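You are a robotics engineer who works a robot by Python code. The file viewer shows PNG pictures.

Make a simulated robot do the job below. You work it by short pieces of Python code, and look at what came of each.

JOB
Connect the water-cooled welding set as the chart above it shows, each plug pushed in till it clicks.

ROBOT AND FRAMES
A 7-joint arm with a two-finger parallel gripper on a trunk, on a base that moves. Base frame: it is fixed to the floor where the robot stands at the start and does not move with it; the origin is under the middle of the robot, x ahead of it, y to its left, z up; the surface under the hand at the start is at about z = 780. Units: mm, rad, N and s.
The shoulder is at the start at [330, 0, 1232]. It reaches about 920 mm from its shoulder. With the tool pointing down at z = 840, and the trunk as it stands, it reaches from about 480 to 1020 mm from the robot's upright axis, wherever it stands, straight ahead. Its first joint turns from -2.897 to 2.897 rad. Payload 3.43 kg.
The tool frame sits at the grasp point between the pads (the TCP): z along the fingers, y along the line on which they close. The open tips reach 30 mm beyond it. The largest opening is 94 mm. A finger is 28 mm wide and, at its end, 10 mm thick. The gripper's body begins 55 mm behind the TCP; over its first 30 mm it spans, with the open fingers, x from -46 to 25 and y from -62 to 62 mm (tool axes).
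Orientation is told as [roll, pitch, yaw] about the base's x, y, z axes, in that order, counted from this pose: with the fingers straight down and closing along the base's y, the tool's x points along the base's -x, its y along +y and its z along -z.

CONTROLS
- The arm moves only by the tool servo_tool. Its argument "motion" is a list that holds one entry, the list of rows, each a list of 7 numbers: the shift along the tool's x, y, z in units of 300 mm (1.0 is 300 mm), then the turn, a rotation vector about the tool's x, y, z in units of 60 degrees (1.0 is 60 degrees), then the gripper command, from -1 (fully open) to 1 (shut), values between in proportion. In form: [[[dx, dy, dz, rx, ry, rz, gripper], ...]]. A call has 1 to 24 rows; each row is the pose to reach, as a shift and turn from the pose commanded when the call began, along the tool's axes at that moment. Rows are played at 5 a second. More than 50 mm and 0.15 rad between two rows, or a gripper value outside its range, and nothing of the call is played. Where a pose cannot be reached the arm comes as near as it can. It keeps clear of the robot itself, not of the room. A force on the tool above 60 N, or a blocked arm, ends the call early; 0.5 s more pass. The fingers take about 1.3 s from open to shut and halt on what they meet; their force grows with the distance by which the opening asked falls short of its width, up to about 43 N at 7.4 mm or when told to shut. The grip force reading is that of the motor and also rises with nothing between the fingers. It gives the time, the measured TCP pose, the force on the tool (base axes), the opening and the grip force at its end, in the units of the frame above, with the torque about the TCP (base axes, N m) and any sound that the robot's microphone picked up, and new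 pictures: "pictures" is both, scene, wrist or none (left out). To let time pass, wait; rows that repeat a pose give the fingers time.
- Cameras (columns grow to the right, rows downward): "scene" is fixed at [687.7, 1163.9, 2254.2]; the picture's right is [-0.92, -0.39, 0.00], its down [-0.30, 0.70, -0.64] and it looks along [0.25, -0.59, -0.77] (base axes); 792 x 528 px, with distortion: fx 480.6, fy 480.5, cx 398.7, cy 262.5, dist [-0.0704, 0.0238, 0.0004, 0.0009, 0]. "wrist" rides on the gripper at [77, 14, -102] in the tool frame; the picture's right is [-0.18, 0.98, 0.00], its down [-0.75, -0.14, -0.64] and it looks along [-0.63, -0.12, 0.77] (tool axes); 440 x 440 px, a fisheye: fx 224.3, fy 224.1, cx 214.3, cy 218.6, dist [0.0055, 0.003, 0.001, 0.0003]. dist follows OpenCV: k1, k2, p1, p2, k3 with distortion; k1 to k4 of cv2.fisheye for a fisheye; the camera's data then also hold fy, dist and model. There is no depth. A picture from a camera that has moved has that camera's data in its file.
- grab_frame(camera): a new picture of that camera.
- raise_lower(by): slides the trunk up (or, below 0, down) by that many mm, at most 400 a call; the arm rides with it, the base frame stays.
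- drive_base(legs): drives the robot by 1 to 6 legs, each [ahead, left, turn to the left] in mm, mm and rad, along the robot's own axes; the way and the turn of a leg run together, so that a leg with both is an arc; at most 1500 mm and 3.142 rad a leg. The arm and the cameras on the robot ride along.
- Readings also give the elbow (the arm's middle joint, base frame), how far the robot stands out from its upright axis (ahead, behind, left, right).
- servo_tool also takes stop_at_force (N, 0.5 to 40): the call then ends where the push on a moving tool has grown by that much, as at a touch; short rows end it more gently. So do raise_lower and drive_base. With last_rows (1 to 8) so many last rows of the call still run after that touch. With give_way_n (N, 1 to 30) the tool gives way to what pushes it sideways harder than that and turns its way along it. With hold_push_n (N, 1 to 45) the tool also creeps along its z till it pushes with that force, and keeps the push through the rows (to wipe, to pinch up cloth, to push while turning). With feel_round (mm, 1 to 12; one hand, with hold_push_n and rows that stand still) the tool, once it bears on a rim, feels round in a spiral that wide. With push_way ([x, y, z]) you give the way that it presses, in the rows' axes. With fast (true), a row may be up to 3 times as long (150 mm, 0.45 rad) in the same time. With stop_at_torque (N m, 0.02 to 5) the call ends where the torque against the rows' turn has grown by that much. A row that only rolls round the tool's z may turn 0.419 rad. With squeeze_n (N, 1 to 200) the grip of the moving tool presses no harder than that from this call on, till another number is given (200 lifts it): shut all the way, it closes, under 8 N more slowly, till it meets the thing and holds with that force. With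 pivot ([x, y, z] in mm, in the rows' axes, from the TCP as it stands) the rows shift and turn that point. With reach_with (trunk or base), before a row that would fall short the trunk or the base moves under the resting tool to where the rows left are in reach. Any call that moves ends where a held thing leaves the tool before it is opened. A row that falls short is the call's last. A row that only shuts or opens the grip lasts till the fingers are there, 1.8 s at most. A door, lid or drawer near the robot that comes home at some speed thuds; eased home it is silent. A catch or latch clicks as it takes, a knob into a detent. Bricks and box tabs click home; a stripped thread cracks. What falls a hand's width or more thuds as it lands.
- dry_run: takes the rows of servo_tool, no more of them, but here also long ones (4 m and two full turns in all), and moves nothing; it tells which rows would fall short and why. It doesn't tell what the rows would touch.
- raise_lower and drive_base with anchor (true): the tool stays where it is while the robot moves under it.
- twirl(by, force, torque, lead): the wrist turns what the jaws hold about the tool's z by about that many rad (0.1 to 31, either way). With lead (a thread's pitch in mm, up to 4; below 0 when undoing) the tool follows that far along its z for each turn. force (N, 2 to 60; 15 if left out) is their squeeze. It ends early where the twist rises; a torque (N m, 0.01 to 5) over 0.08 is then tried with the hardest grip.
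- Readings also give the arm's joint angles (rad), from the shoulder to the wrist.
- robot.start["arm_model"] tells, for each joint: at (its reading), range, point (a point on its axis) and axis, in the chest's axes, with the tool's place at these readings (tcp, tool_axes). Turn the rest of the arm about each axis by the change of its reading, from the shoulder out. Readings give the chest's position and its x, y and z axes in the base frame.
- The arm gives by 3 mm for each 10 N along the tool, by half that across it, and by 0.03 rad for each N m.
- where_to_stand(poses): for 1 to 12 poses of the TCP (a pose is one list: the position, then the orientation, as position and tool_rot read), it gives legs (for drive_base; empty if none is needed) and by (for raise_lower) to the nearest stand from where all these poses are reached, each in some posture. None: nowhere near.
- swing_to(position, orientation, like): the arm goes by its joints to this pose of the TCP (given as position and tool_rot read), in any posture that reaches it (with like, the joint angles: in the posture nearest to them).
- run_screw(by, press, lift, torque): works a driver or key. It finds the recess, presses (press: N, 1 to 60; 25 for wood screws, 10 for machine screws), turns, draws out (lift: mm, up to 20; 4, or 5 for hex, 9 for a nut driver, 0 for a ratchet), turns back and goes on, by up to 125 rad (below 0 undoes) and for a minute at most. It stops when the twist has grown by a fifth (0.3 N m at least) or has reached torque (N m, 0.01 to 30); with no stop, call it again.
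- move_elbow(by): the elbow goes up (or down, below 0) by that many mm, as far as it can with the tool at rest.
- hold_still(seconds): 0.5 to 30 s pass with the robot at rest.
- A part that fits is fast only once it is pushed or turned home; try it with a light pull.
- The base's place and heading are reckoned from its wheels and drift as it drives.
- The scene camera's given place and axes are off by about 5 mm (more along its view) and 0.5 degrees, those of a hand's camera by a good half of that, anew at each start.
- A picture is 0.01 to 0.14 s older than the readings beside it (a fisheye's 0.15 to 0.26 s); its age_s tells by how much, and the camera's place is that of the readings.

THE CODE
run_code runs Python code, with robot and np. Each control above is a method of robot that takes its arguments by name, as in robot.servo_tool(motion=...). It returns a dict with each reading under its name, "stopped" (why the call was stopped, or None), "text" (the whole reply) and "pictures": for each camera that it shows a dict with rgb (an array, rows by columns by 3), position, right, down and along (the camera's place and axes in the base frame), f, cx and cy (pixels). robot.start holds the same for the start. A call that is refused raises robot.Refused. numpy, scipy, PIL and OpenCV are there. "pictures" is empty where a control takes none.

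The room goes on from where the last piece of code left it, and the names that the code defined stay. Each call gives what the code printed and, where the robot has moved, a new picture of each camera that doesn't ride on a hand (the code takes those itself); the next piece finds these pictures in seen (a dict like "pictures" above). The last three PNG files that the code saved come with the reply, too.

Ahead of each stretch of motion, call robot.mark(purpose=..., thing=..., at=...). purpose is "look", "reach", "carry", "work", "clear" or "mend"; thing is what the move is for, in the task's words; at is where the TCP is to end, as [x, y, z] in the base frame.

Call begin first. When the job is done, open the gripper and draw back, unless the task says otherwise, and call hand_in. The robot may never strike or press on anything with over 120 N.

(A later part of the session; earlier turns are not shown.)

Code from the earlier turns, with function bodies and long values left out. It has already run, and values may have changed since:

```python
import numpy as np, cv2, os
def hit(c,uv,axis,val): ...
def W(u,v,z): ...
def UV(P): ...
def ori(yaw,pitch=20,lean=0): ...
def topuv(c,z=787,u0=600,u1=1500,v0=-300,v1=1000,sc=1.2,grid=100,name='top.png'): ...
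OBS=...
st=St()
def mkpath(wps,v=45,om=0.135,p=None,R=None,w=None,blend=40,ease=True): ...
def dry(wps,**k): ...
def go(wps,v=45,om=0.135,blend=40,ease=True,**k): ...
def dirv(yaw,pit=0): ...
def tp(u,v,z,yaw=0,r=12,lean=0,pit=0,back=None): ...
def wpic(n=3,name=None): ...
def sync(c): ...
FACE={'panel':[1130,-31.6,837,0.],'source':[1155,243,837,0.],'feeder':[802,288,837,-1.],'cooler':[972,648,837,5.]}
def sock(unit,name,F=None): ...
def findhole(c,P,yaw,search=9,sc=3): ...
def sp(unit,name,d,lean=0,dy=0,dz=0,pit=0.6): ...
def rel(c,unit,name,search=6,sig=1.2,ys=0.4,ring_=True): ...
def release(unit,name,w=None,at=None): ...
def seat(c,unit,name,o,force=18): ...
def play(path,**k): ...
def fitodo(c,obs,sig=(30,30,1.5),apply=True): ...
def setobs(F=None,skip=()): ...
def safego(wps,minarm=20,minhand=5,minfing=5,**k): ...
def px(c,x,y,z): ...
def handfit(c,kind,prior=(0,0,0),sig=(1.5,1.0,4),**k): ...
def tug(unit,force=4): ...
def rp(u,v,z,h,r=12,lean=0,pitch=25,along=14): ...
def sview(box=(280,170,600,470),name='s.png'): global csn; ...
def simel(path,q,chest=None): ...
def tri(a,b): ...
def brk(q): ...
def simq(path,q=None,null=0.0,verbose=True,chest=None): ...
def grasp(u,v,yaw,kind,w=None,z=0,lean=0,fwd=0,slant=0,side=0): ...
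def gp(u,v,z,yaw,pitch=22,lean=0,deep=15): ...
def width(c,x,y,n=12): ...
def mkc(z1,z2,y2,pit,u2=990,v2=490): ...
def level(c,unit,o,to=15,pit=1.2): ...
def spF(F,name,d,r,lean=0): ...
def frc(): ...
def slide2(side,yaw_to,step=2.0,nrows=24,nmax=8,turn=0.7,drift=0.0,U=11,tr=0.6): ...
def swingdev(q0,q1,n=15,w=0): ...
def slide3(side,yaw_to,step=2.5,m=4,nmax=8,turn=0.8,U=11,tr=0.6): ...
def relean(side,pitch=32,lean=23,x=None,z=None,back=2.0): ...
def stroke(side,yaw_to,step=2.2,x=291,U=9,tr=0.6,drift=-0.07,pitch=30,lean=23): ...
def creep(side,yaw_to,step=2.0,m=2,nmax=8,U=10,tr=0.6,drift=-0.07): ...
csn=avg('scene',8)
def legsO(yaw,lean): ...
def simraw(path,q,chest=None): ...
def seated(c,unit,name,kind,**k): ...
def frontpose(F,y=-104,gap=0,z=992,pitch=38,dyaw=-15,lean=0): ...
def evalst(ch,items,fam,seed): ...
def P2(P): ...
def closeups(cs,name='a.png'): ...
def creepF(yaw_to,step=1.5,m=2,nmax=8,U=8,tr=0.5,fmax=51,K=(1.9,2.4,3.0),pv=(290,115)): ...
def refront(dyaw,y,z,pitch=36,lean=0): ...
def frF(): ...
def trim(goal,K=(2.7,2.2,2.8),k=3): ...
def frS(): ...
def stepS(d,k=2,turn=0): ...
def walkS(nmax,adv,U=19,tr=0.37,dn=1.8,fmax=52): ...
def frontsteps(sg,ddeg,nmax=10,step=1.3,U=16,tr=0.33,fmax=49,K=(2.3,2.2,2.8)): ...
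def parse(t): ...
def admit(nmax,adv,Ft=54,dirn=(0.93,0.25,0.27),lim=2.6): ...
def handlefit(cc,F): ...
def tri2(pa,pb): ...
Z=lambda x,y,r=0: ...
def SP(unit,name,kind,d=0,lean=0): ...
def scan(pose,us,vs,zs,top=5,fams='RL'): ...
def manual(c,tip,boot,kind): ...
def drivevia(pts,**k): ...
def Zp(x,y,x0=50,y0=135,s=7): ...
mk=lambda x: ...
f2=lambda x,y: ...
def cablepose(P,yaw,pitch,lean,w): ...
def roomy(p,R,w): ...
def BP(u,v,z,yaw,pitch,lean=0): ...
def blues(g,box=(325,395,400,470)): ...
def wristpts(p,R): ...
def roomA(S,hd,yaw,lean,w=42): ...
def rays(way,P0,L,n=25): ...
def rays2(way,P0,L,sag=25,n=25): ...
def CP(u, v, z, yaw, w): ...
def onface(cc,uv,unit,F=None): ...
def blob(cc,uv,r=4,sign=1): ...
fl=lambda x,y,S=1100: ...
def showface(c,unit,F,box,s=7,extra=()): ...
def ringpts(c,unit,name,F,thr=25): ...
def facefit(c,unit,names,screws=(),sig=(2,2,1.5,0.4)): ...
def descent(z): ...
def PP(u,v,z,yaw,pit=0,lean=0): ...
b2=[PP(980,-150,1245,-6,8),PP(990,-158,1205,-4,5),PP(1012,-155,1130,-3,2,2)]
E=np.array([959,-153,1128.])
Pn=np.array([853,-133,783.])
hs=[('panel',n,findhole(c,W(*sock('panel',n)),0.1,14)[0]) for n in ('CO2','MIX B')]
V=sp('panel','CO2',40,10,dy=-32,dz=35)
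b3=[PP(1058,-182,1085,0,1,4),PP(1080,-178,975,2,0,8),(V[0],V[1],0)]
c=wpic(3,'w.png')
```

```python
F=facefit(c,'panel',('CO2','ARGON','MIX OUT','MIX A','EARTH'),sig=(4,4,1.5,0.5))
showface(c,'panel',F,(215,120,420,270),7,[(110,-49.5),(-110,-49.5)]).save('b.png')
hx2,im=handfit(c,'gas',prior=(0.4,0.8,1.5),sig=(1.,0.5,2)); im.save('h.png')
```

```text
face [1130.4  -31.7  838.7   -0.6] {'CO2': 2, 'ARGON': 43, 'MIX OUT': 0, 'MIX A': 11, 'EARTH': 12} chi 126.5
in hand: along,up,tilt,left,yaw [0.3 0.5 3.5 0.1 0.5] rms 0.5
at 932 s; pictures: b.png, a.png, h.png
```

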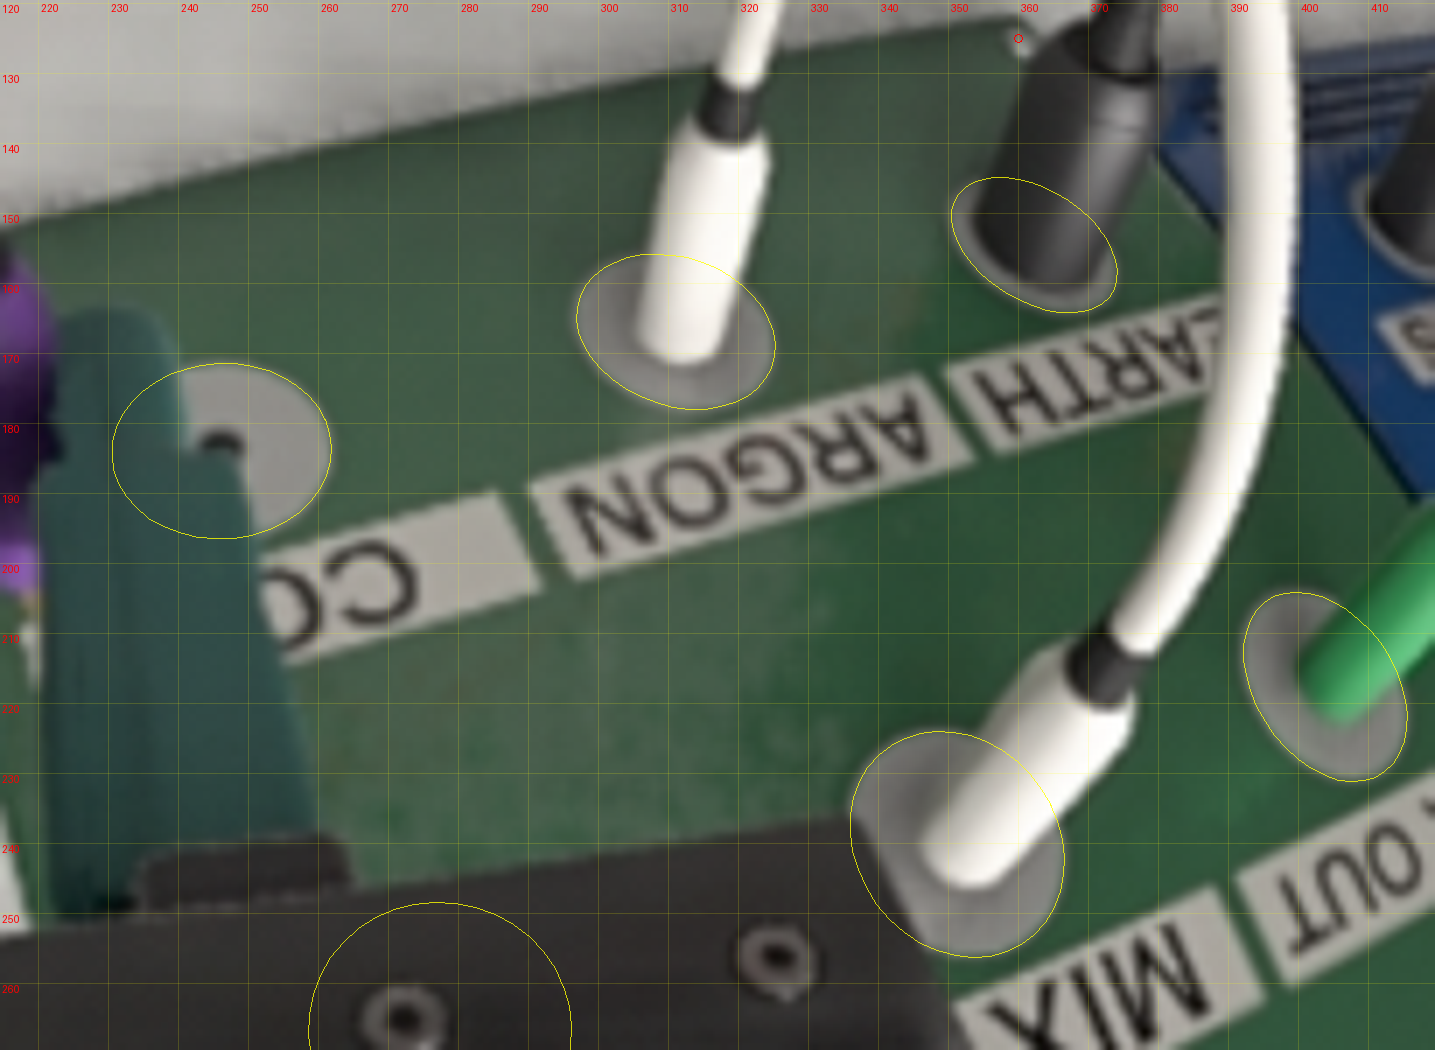

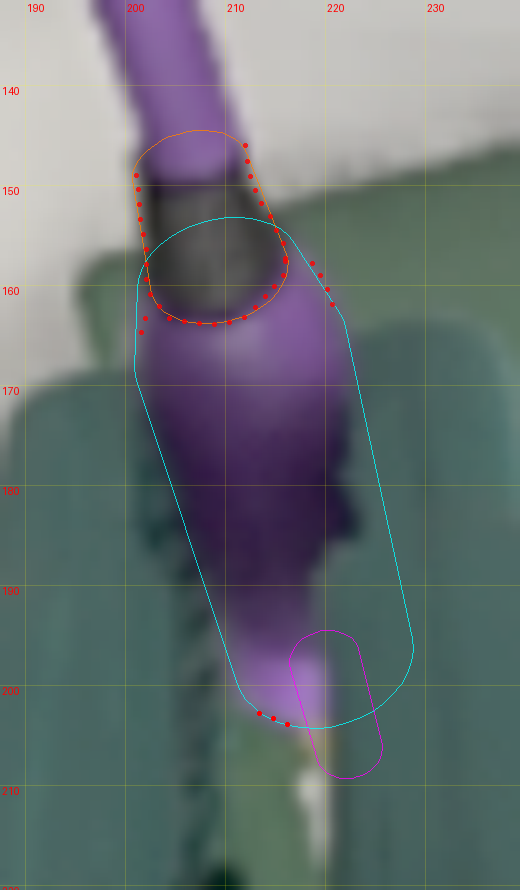

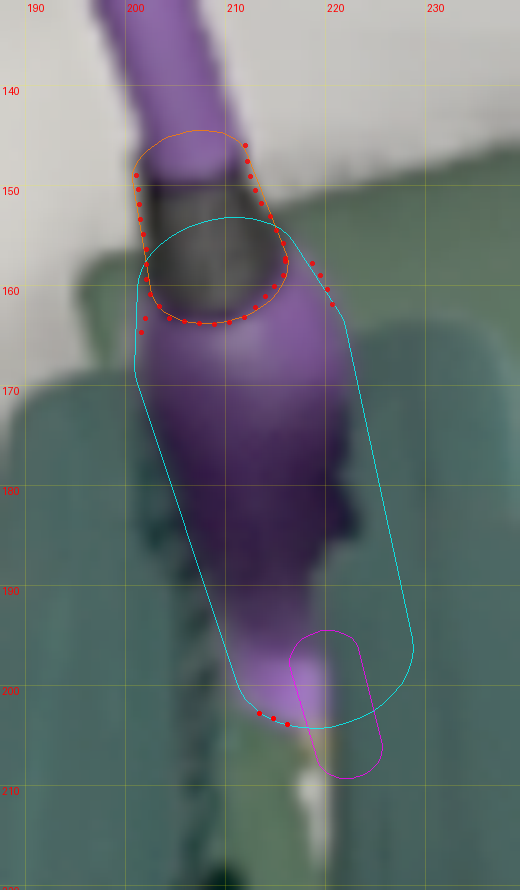

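```python
FACE['panel']=[1129.3,-31.7,839.5,-0.5]; st.hx=hx2; sync(c)
T=sp('panel','CO2',18.5,8); T1=sp('panel','CO2',27,8,dy=-7,dz=8)
r=play(mkpath([(T1[0],T1[1],0),(T[0],T[1],0)],v=15,blend=8)+[(T[0],T[1],0)]*2)
c=wpic(4); hx3,im=handfit(c,'gas',prior=tuple(st.hx[:3]),sig=(1.,0.5,2))
F=facefit(c,'panel',('CO2','ARGON','MIX OUT','MIX A','EARTH'),sig=(1.5,1.5,1,0.3)); o,F2=rel(c,'panel','CO2',sig=1.)
showface(c,'panel',F,(160,130,420,280),6,[(110,-49.5),(-110,-49.5)]).save('b.png')
```

```text
t933.3 S [1107.7 -105.8  840. ] F [0.6 0.5 0. ] M [-0.03  0.01  0.  ] w 12.0 43.6 q [ 0.18  1.13 -1.97  0.88  1.15 -0.71  1.18] elb [ 767. -310. 1226.] sh [ 435. -326. 1398.] clr (70, 'wristax', 'panel') |  ['mean force: [0.05, -0.05, -0.48]', 'stops so far: 9, the hardest at 82 N']
in hand: along,up,tilt,left,yaw [ 0.1  0.2  3.  -0.1  0.3] rms 0.48
face [1131.6  -31.   838.8   -0.5] {'CO2': 9, 'ARGON': 25, 'MIX OUT': 3, 'MIX A': 3, 'EARTH': 6} chi 55.9
rel: shoulder before, tip left, tip up [19.6  0.2  1.1] yaw,pitch [-0.1  0.5] face [1129.5  -31.8  839.8   -0.5] [] 3 edge pts, chi 0.5
at 933 s; pictures: scene, a.png, b.png
```

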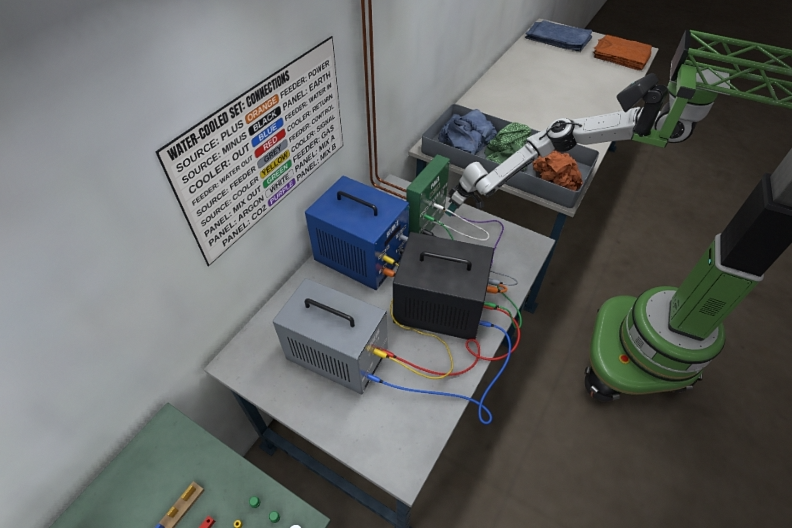

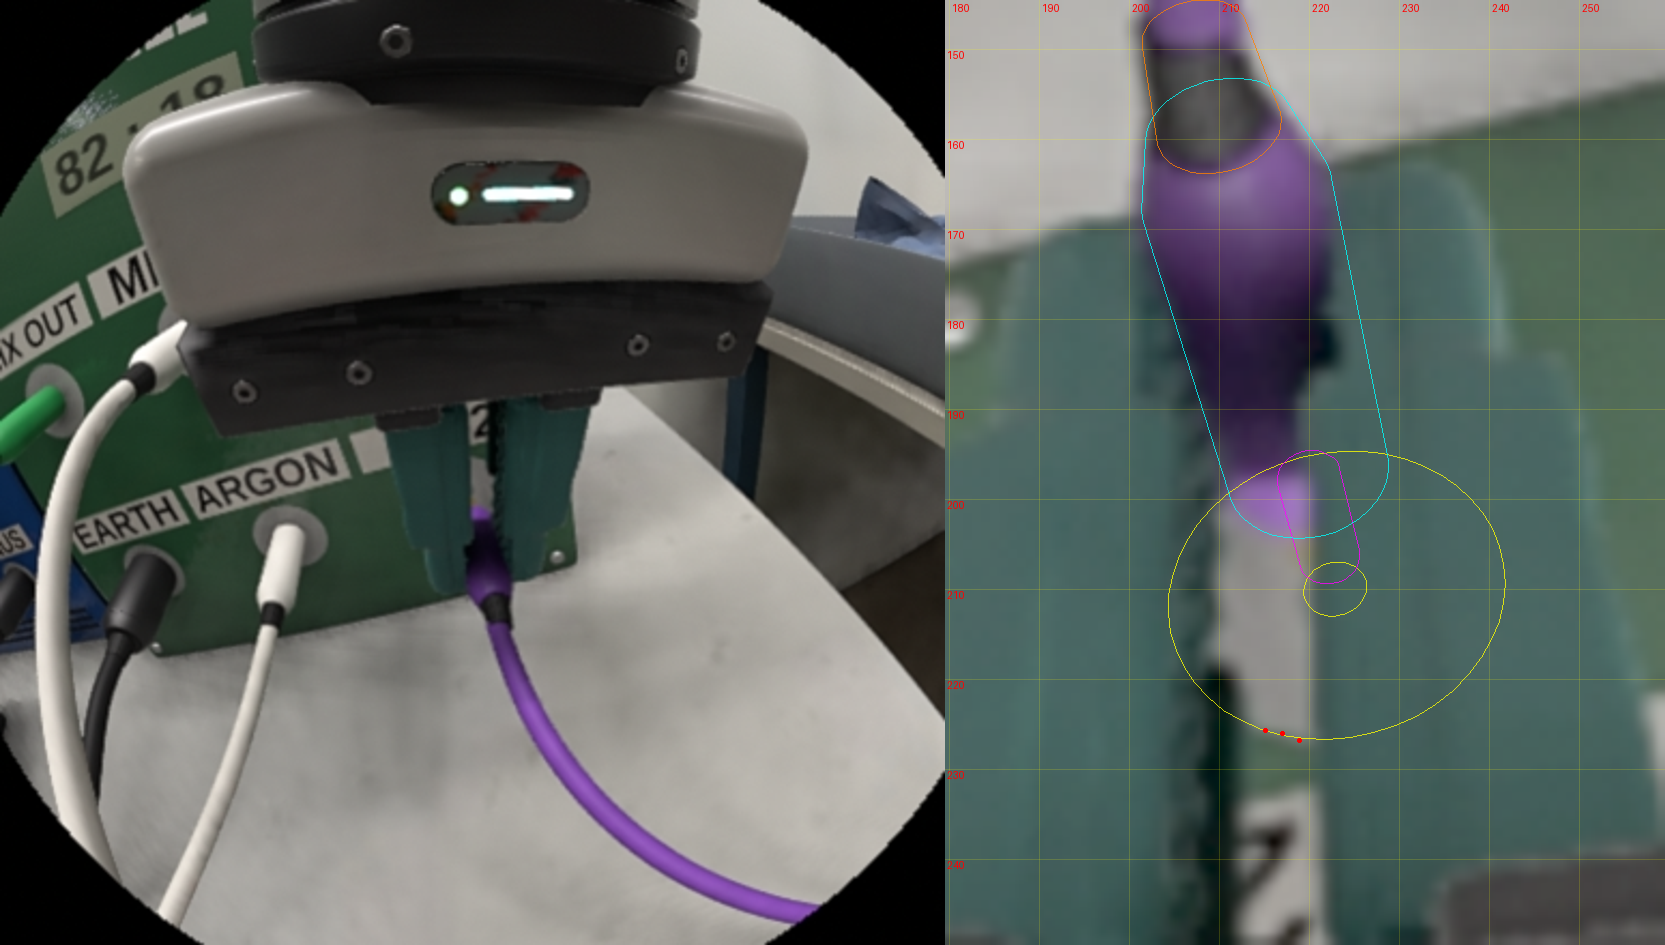

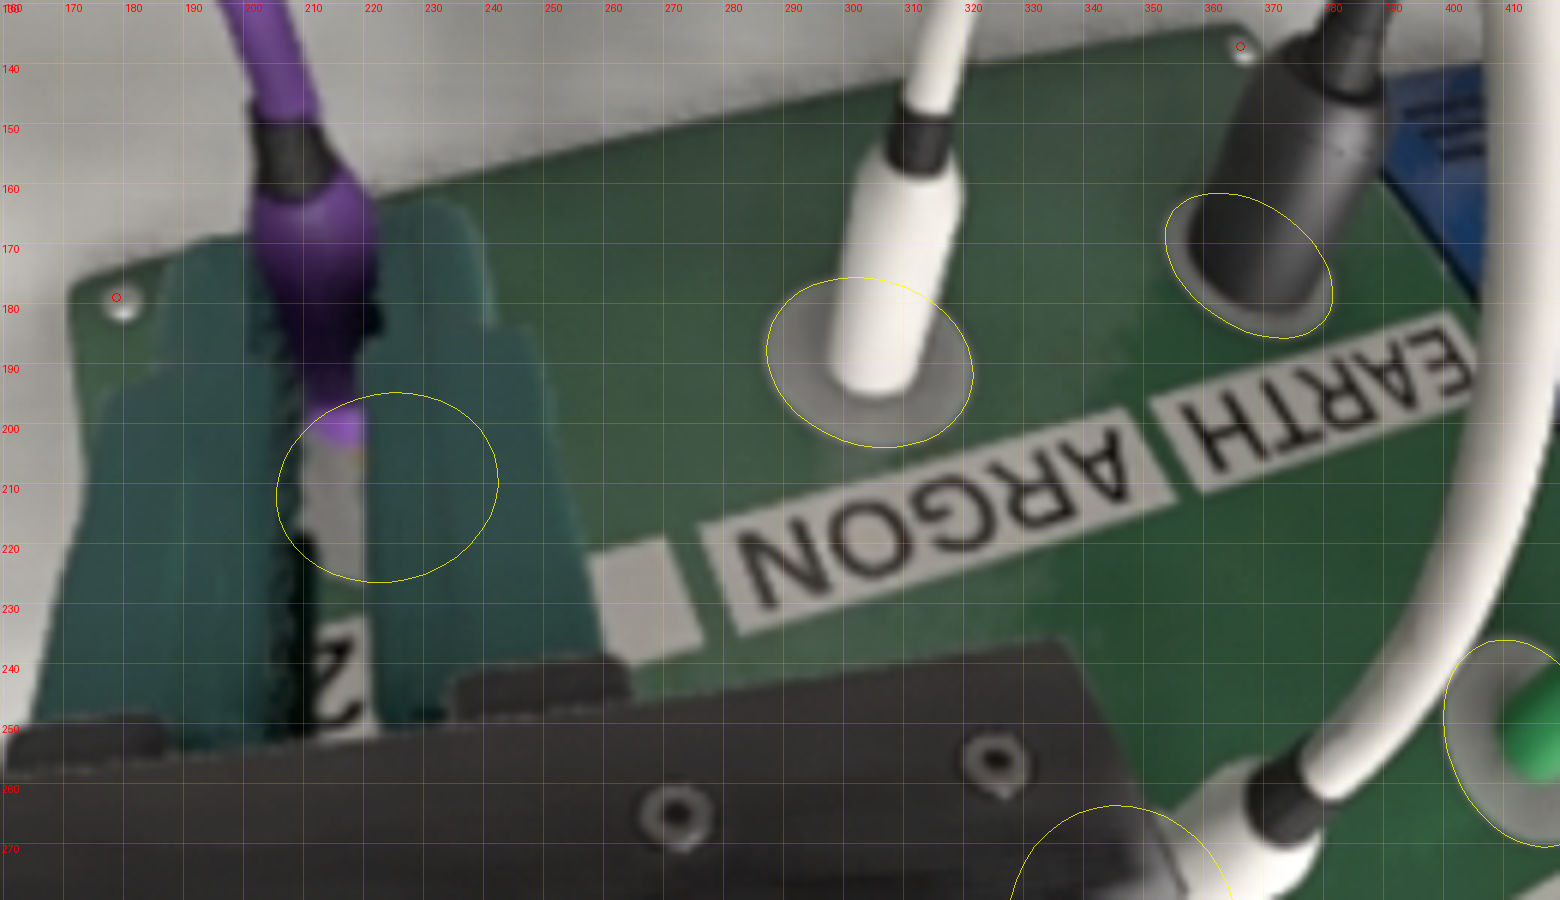

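```python
FACE['panel']=[1130.8,-31.0,839.2,-0.5]
o=np.array([21,-0.7,1.4])
ok=seat(c,'panel','CO2',o,force=20)
c=wpic(2,'w.png')
```

```text
t935.7 S [1117.3 -106.3  835.3] F [-2.8 -0.3 -0.5] M [-0.02  0.05  0.01] w 12.0 43.1 q [ 0.11  1.12 -1.92  0.74  1.25 -0.71  1.04] elb [ 763. -288. 1223.] sh [ 435. -327. 1398.] clr (58, 'wristax', 'panel') | stopped in row 9: the force on the tool changed by as much as was asked; th ['stops so far: 9, the hardest at 82 N']
no snap
moment [-0.02 -0.05  0.01]
rel: shoulder before, tip left, tip up [13.2  1.2 -2.8] yaw,pitch [ 0.1 -0.4] face [1131.   -31.3  839.6   -0.5] [] 3 edge pts, chi 0.0
at 936 s; pictures: scene, a.png, w.png
```

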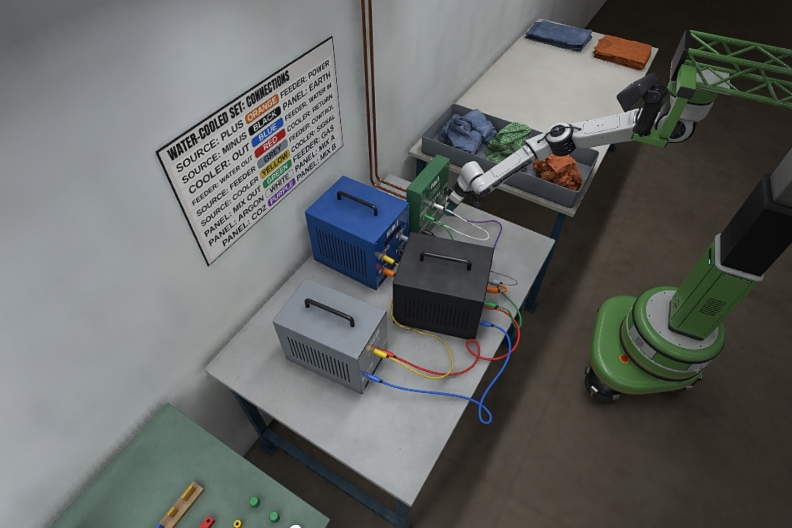

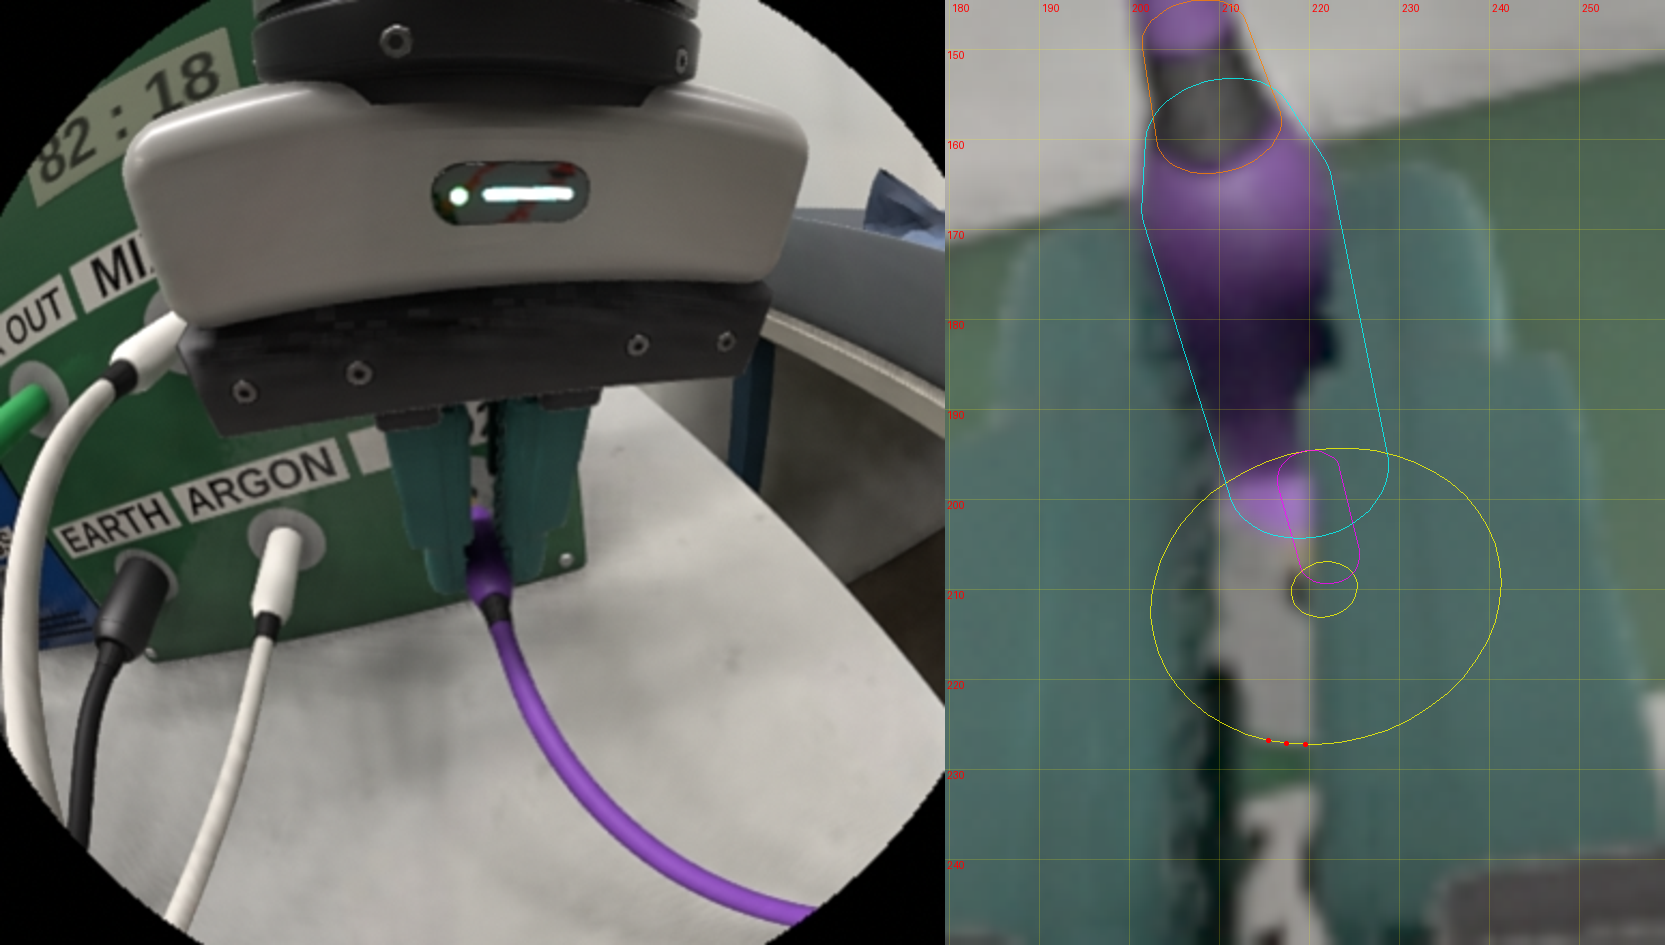

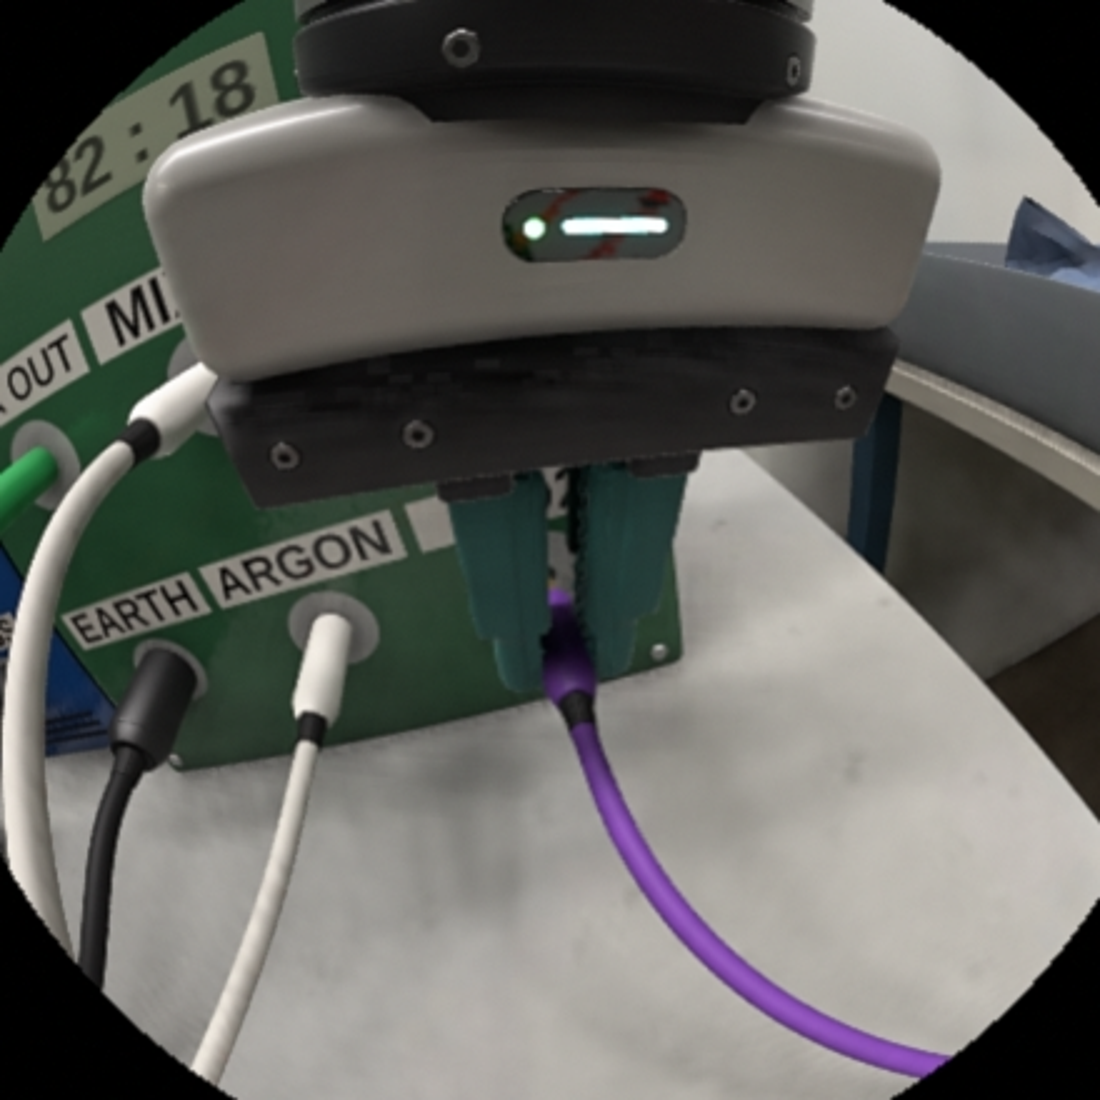

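```python
a=dirv(-0.5); b=dirv(89.5); R=st.R; p=st.p-b*1.4+[0,0,3.2]
play([(st.p-a*1.8,R,0),(p-a*1.8,R,0),(p-a*1.8,R,0),(p-a*1.8,R,0)])
c=wpic(4); o,F=rel(c,'panel','CO2',sig=1.)
```

```text
t937.3 S [1117.3 -107.5  841.4] F [-0.1  1.4 -0.5] M [-0.03 -0.01  0.01] w 12.0 43.1 q [ 0.15  1.12 -1.93  0.81  1.2  -0.71  1.1 ] elb [ 764. -301. 1227.] sh [ 435. -327. 1398.] clr (63, 'wristax', 'panel') |  ['mean force: [-0.11, 0.05, -0.58]', 'stops so far: 9, the hardest at 82 N']
rel: shoulder before, tip left, tip up [13.1 -1.3  2.5] yaw,pitch [-0.2  0.4] face [1130.6  -30.7  838.9   -0.5] [] 3 edge pts, chi 0.4
at 937 s; pictures: scene, a.png
```

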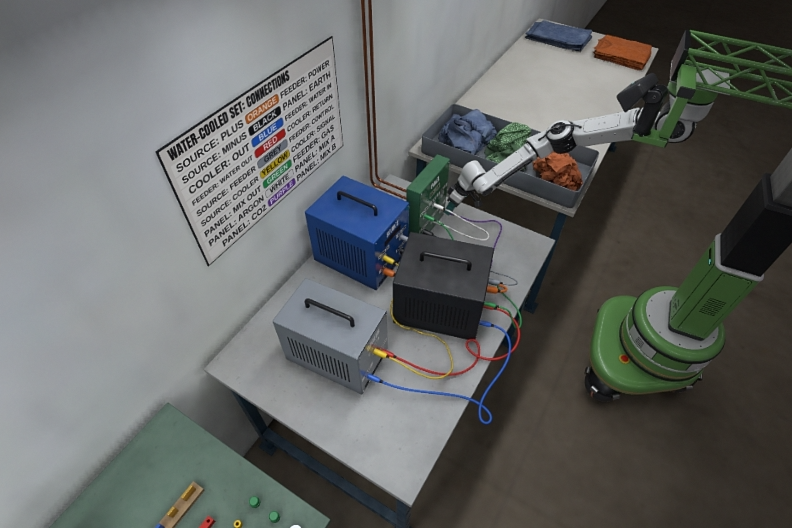

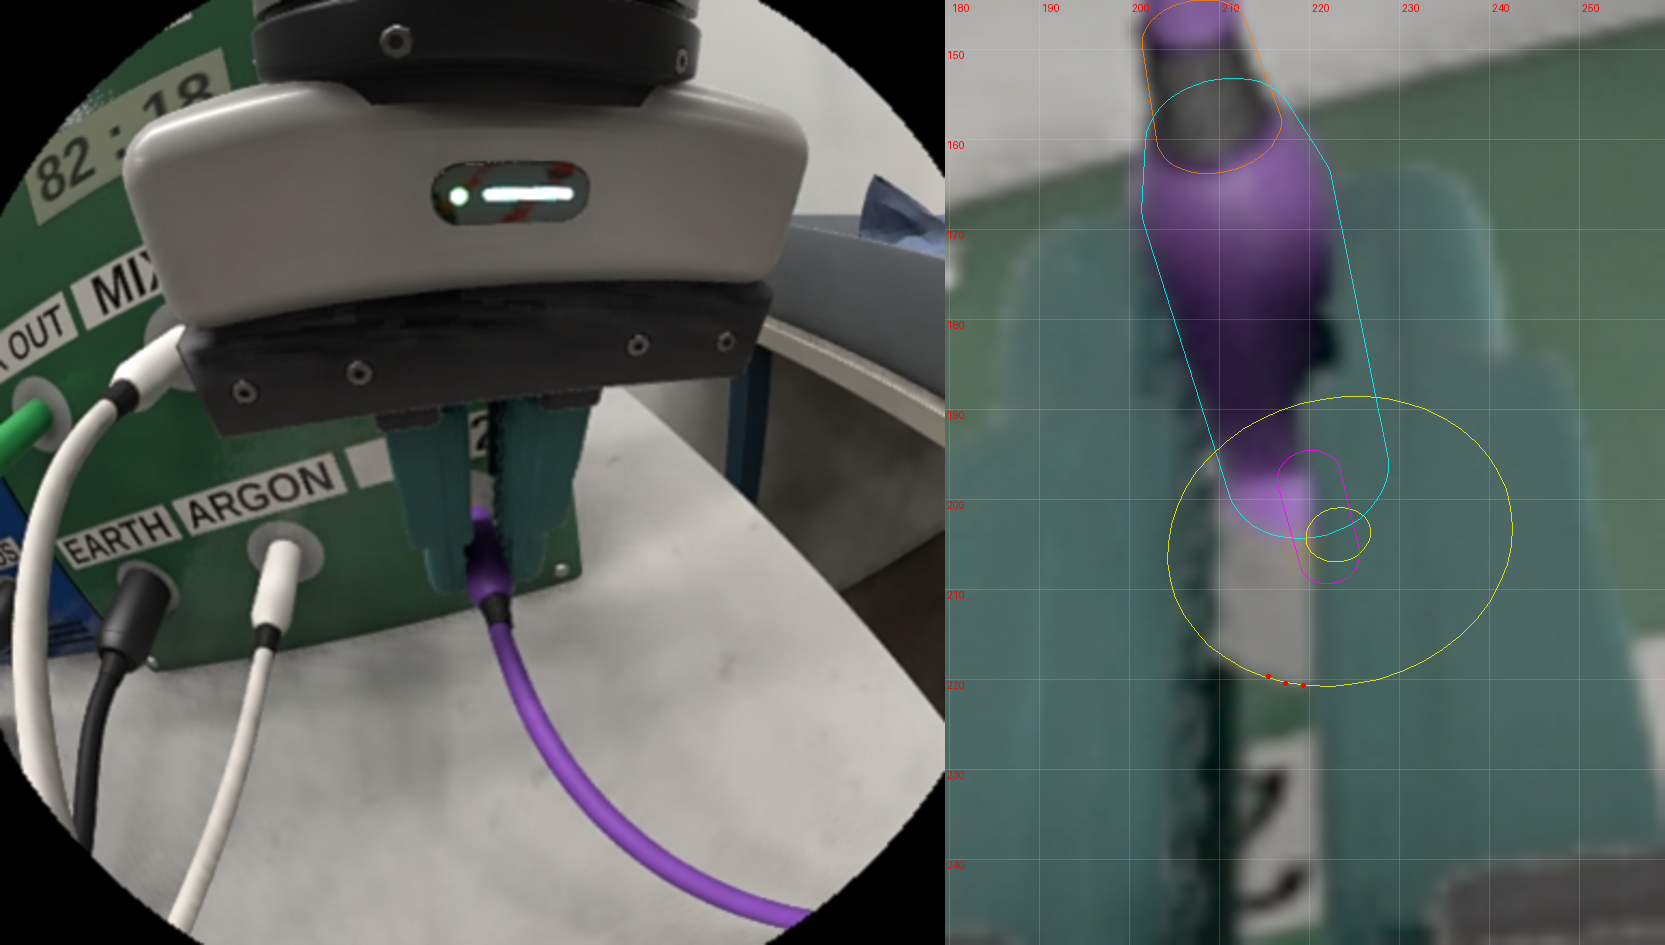

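```python
p=st.p+b*0.5
r=play([(p+a*d,R,0) for d in list(np.arange(1,7,1.))+list(np.arange(7.5,25,2.))],stop_at_force=20); st.snap='snap' in r['text']; print(st.snap)
if st.snap: tug('panel',5)
c=wpic(3); o,F=rel(c,'panel','CO2',sig=1.)
```

```text
t940.5 S [1131.5 -104.8  839.9] F [-14.7  -1.5  -1.2] M [-0.06  0.31  0.04] w 12.0 43.0 q [-0.1   1.1  -1.87  0.34  1.59 -0.7   0.7 ] elb [ 743. -218. 1220.] sh [ 434. -327. 1398.] clr (43, 'wristax', 'panel') |  ['out of reach, approached as far as the arm can: row 15 (row ', 'heard: snap', 'stops so far: 9, the hardest at 82 N']
True
t941.5 S [1131.4 -106.5  839.5] F [  9.7   1.  -10. ] M [0.02 0.06 0.05] w 12.0 43.4 q [ 0.05  1.16 -2.04  0.65  1.45 -0.64  0.99] elb [ 767. -269. 1231.] sh [ 438. -327. 1396.] clr (46, 'wristax', 'panel') |  ['mean force: [7.63, -0.1, -9.37]', 'stops so far: 9, the hardest at 82 N']
   pull 7.6 N, hand moved 0.6
rel: shoulder before, tip left, tip up [-0.5  0.3  0.9] yaw,pitch [-0.2  0.3] face [1131.1  -31.2  839.6   -0.4] [] 2 edge pts, chi 0.3
at 941 s; pictures: scene, a.png
```

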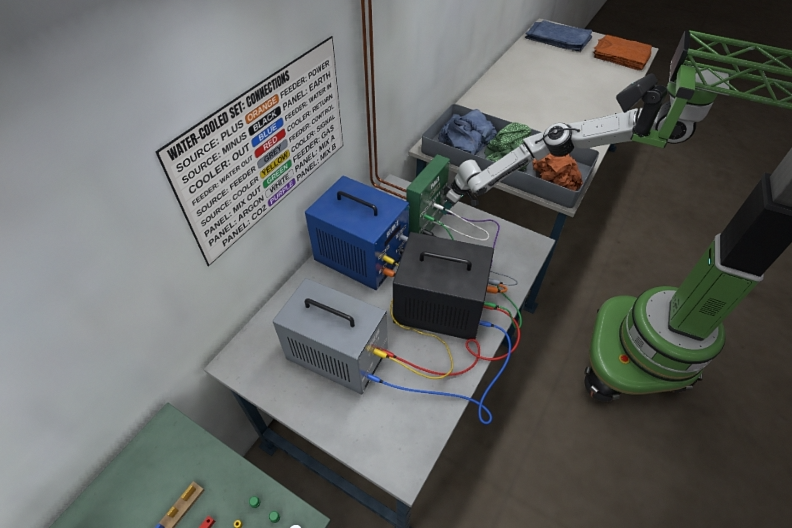

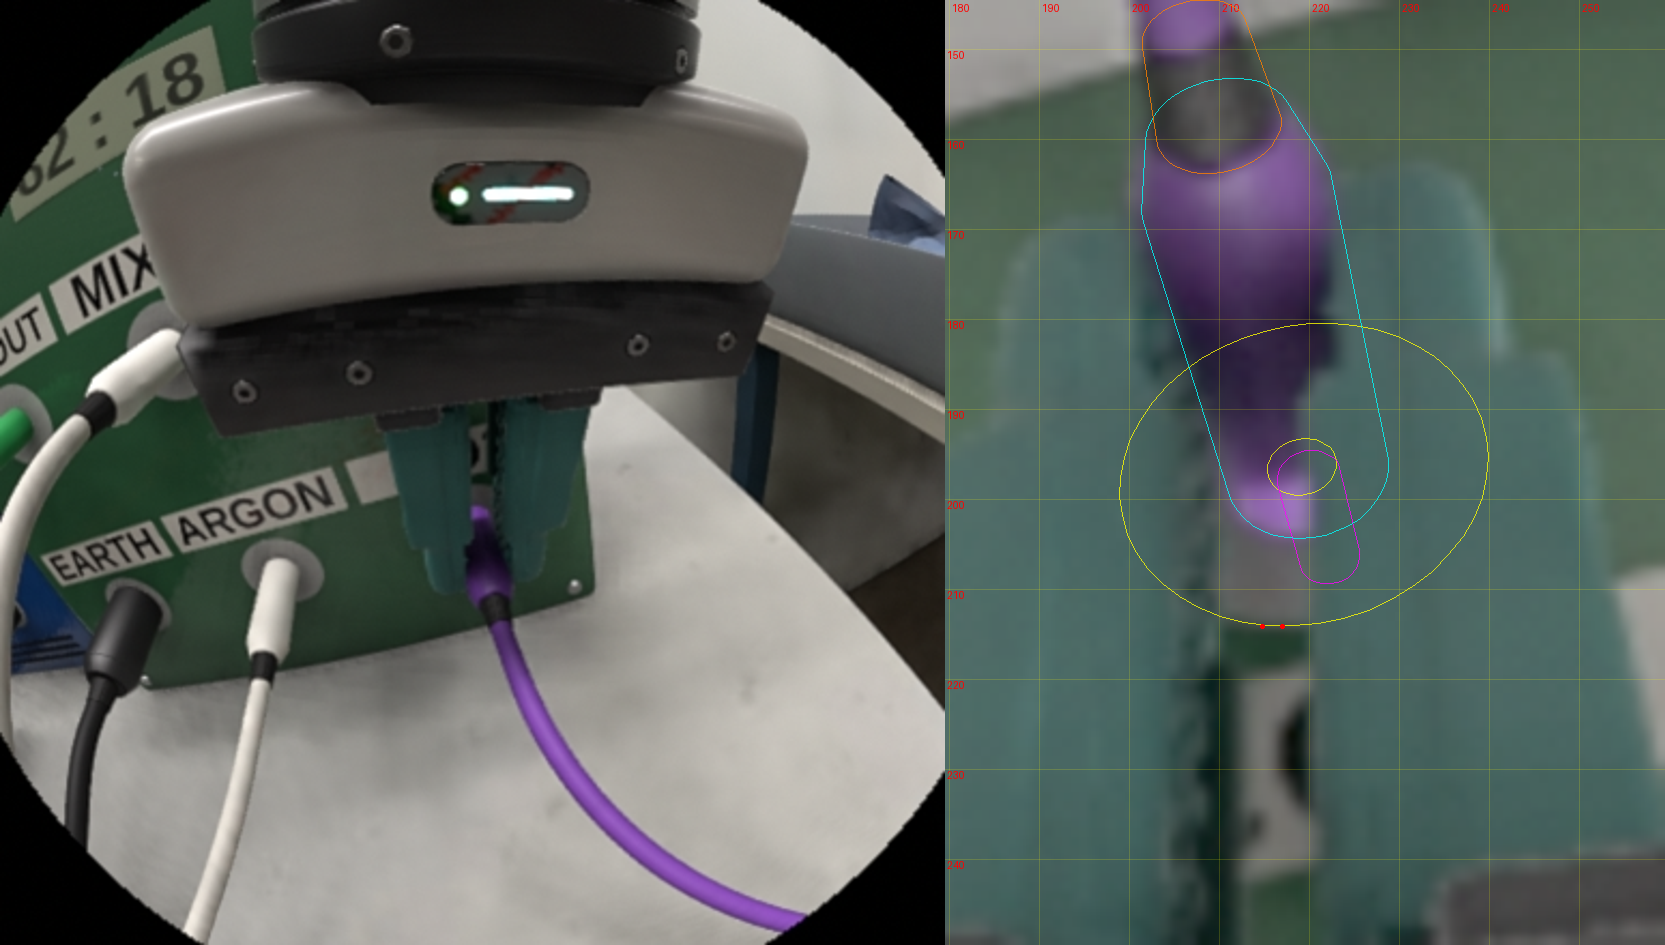

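```python
release('panel','CO2',w=26); st.hx=np.zeros(5); st.held=0; setobs(); OBS['cooler']['b']=[1,300,-95,97,1011]
sview((420,130,580,310),'s.png'); topuv(csn,z=787,u0=700,u1=1000,v0=-260,v1=150,sc=3,grid=50,name='top.png')
u,v,yaw=850,35,100
robot.mark(purpose='reach',thing='second plug of the purple lead',at=[float(x) for x in tp(u,v,787,yaw,7)[0]])
hov=tp(u+3,v-22,787+72,yaw,7)
way=[(st.p-st.R@[0,0,45]+W(0,-6,0),st.R,26),(W(1010,-140,985),ori(20,22,5),26),(W(890,-70,965),ori(75,22),26),(hov[0],hov[1],26),(hov[0],hov[1],26)]
simq(mkpath(way,blend=20,v=35),q=np.array(st.r['joint angles'])+[0,0,0,0.15,0,0,0]); dry(way,blend=20,v=35);
```

```text
t943.1 S [1130.1 -108.2  841.1] F [ 0.2 -0.9 -0.4] M [ 0.01  0.   -0.03] w 26.5 0.1 q [ 0.04  1.16 -2.03  0.63  1.46 -0.65  0.97] elb [ 764. -266. 1233.] sh [ 435. -325. 1396.] clr (48, 'wristax', 'panel') |  ['mean force: [0.28, 0.11, -0.78]', 'stops so far: 9, the hardest at 82 N']
16 rows; end q [ 0.17  1.46 -2.41  1.61  1.39 -0.36 -0.07] elb [ 801. -319. 1326.] arm (54, 'panel', 'wristax', 0) hand (6, 'panel', 'body', 0) fing (9, 'pCO2', 0) margin (0.13, 'j3', 11) err 0.0
every row is in reach
at 943 s; pictures: scene, s.png, top.png
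```

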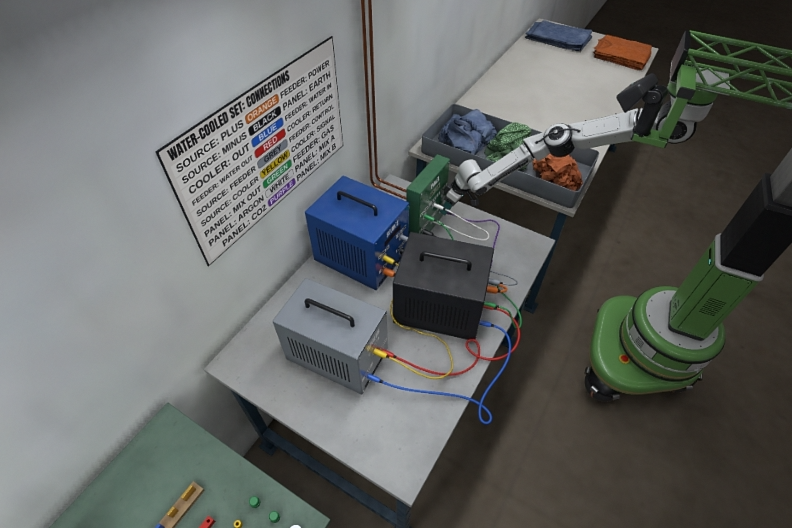

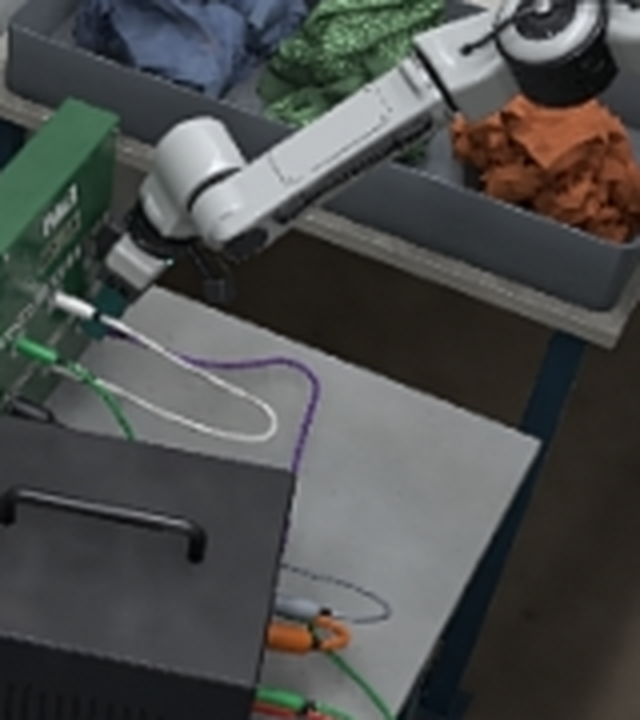

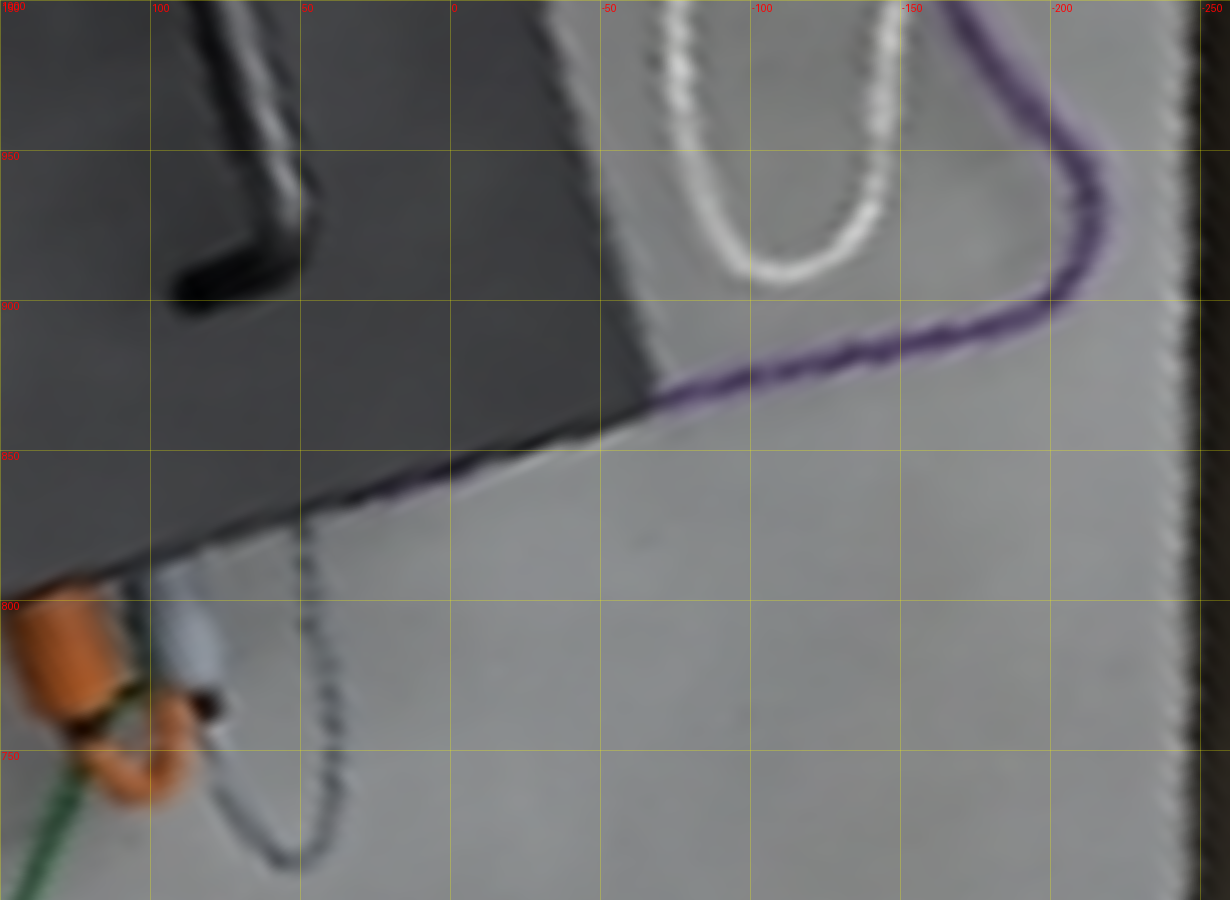

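```python
u,v,yaw=838,30,102
hov=tp(u+3,v-20,787+68,yaw,7)
way=[(st.p-st.R@[0,0,45]+W(0,-6,0),st.R,26),(W(1010,-140,985),ori(20,22,5),26),(W(885,-70,965),ori(75,22),26),(hov[0],hov[1],26),(hov[0],hov[1],26)]
r=go(way,blend=20,v=35)
c=wpic(3,'w.png')
```

```text
t946.9 S [840.   12.4 854.7] F [-0.2 -0.3 -0.5] M [-0.01  0.02 -0.01] w 26.5 0.1 q [ 0.29  1.31 -2.24  1.63  1.28 -0.57 -0.16] elb [ 786. -357. 1278.] sh [ 435. -327. 1396.] clr (190, 'wristax', 'feeder') |  ['stops so far: 9, the hardest at 82 N']
at 947 s; pictures: scene, w.png
```

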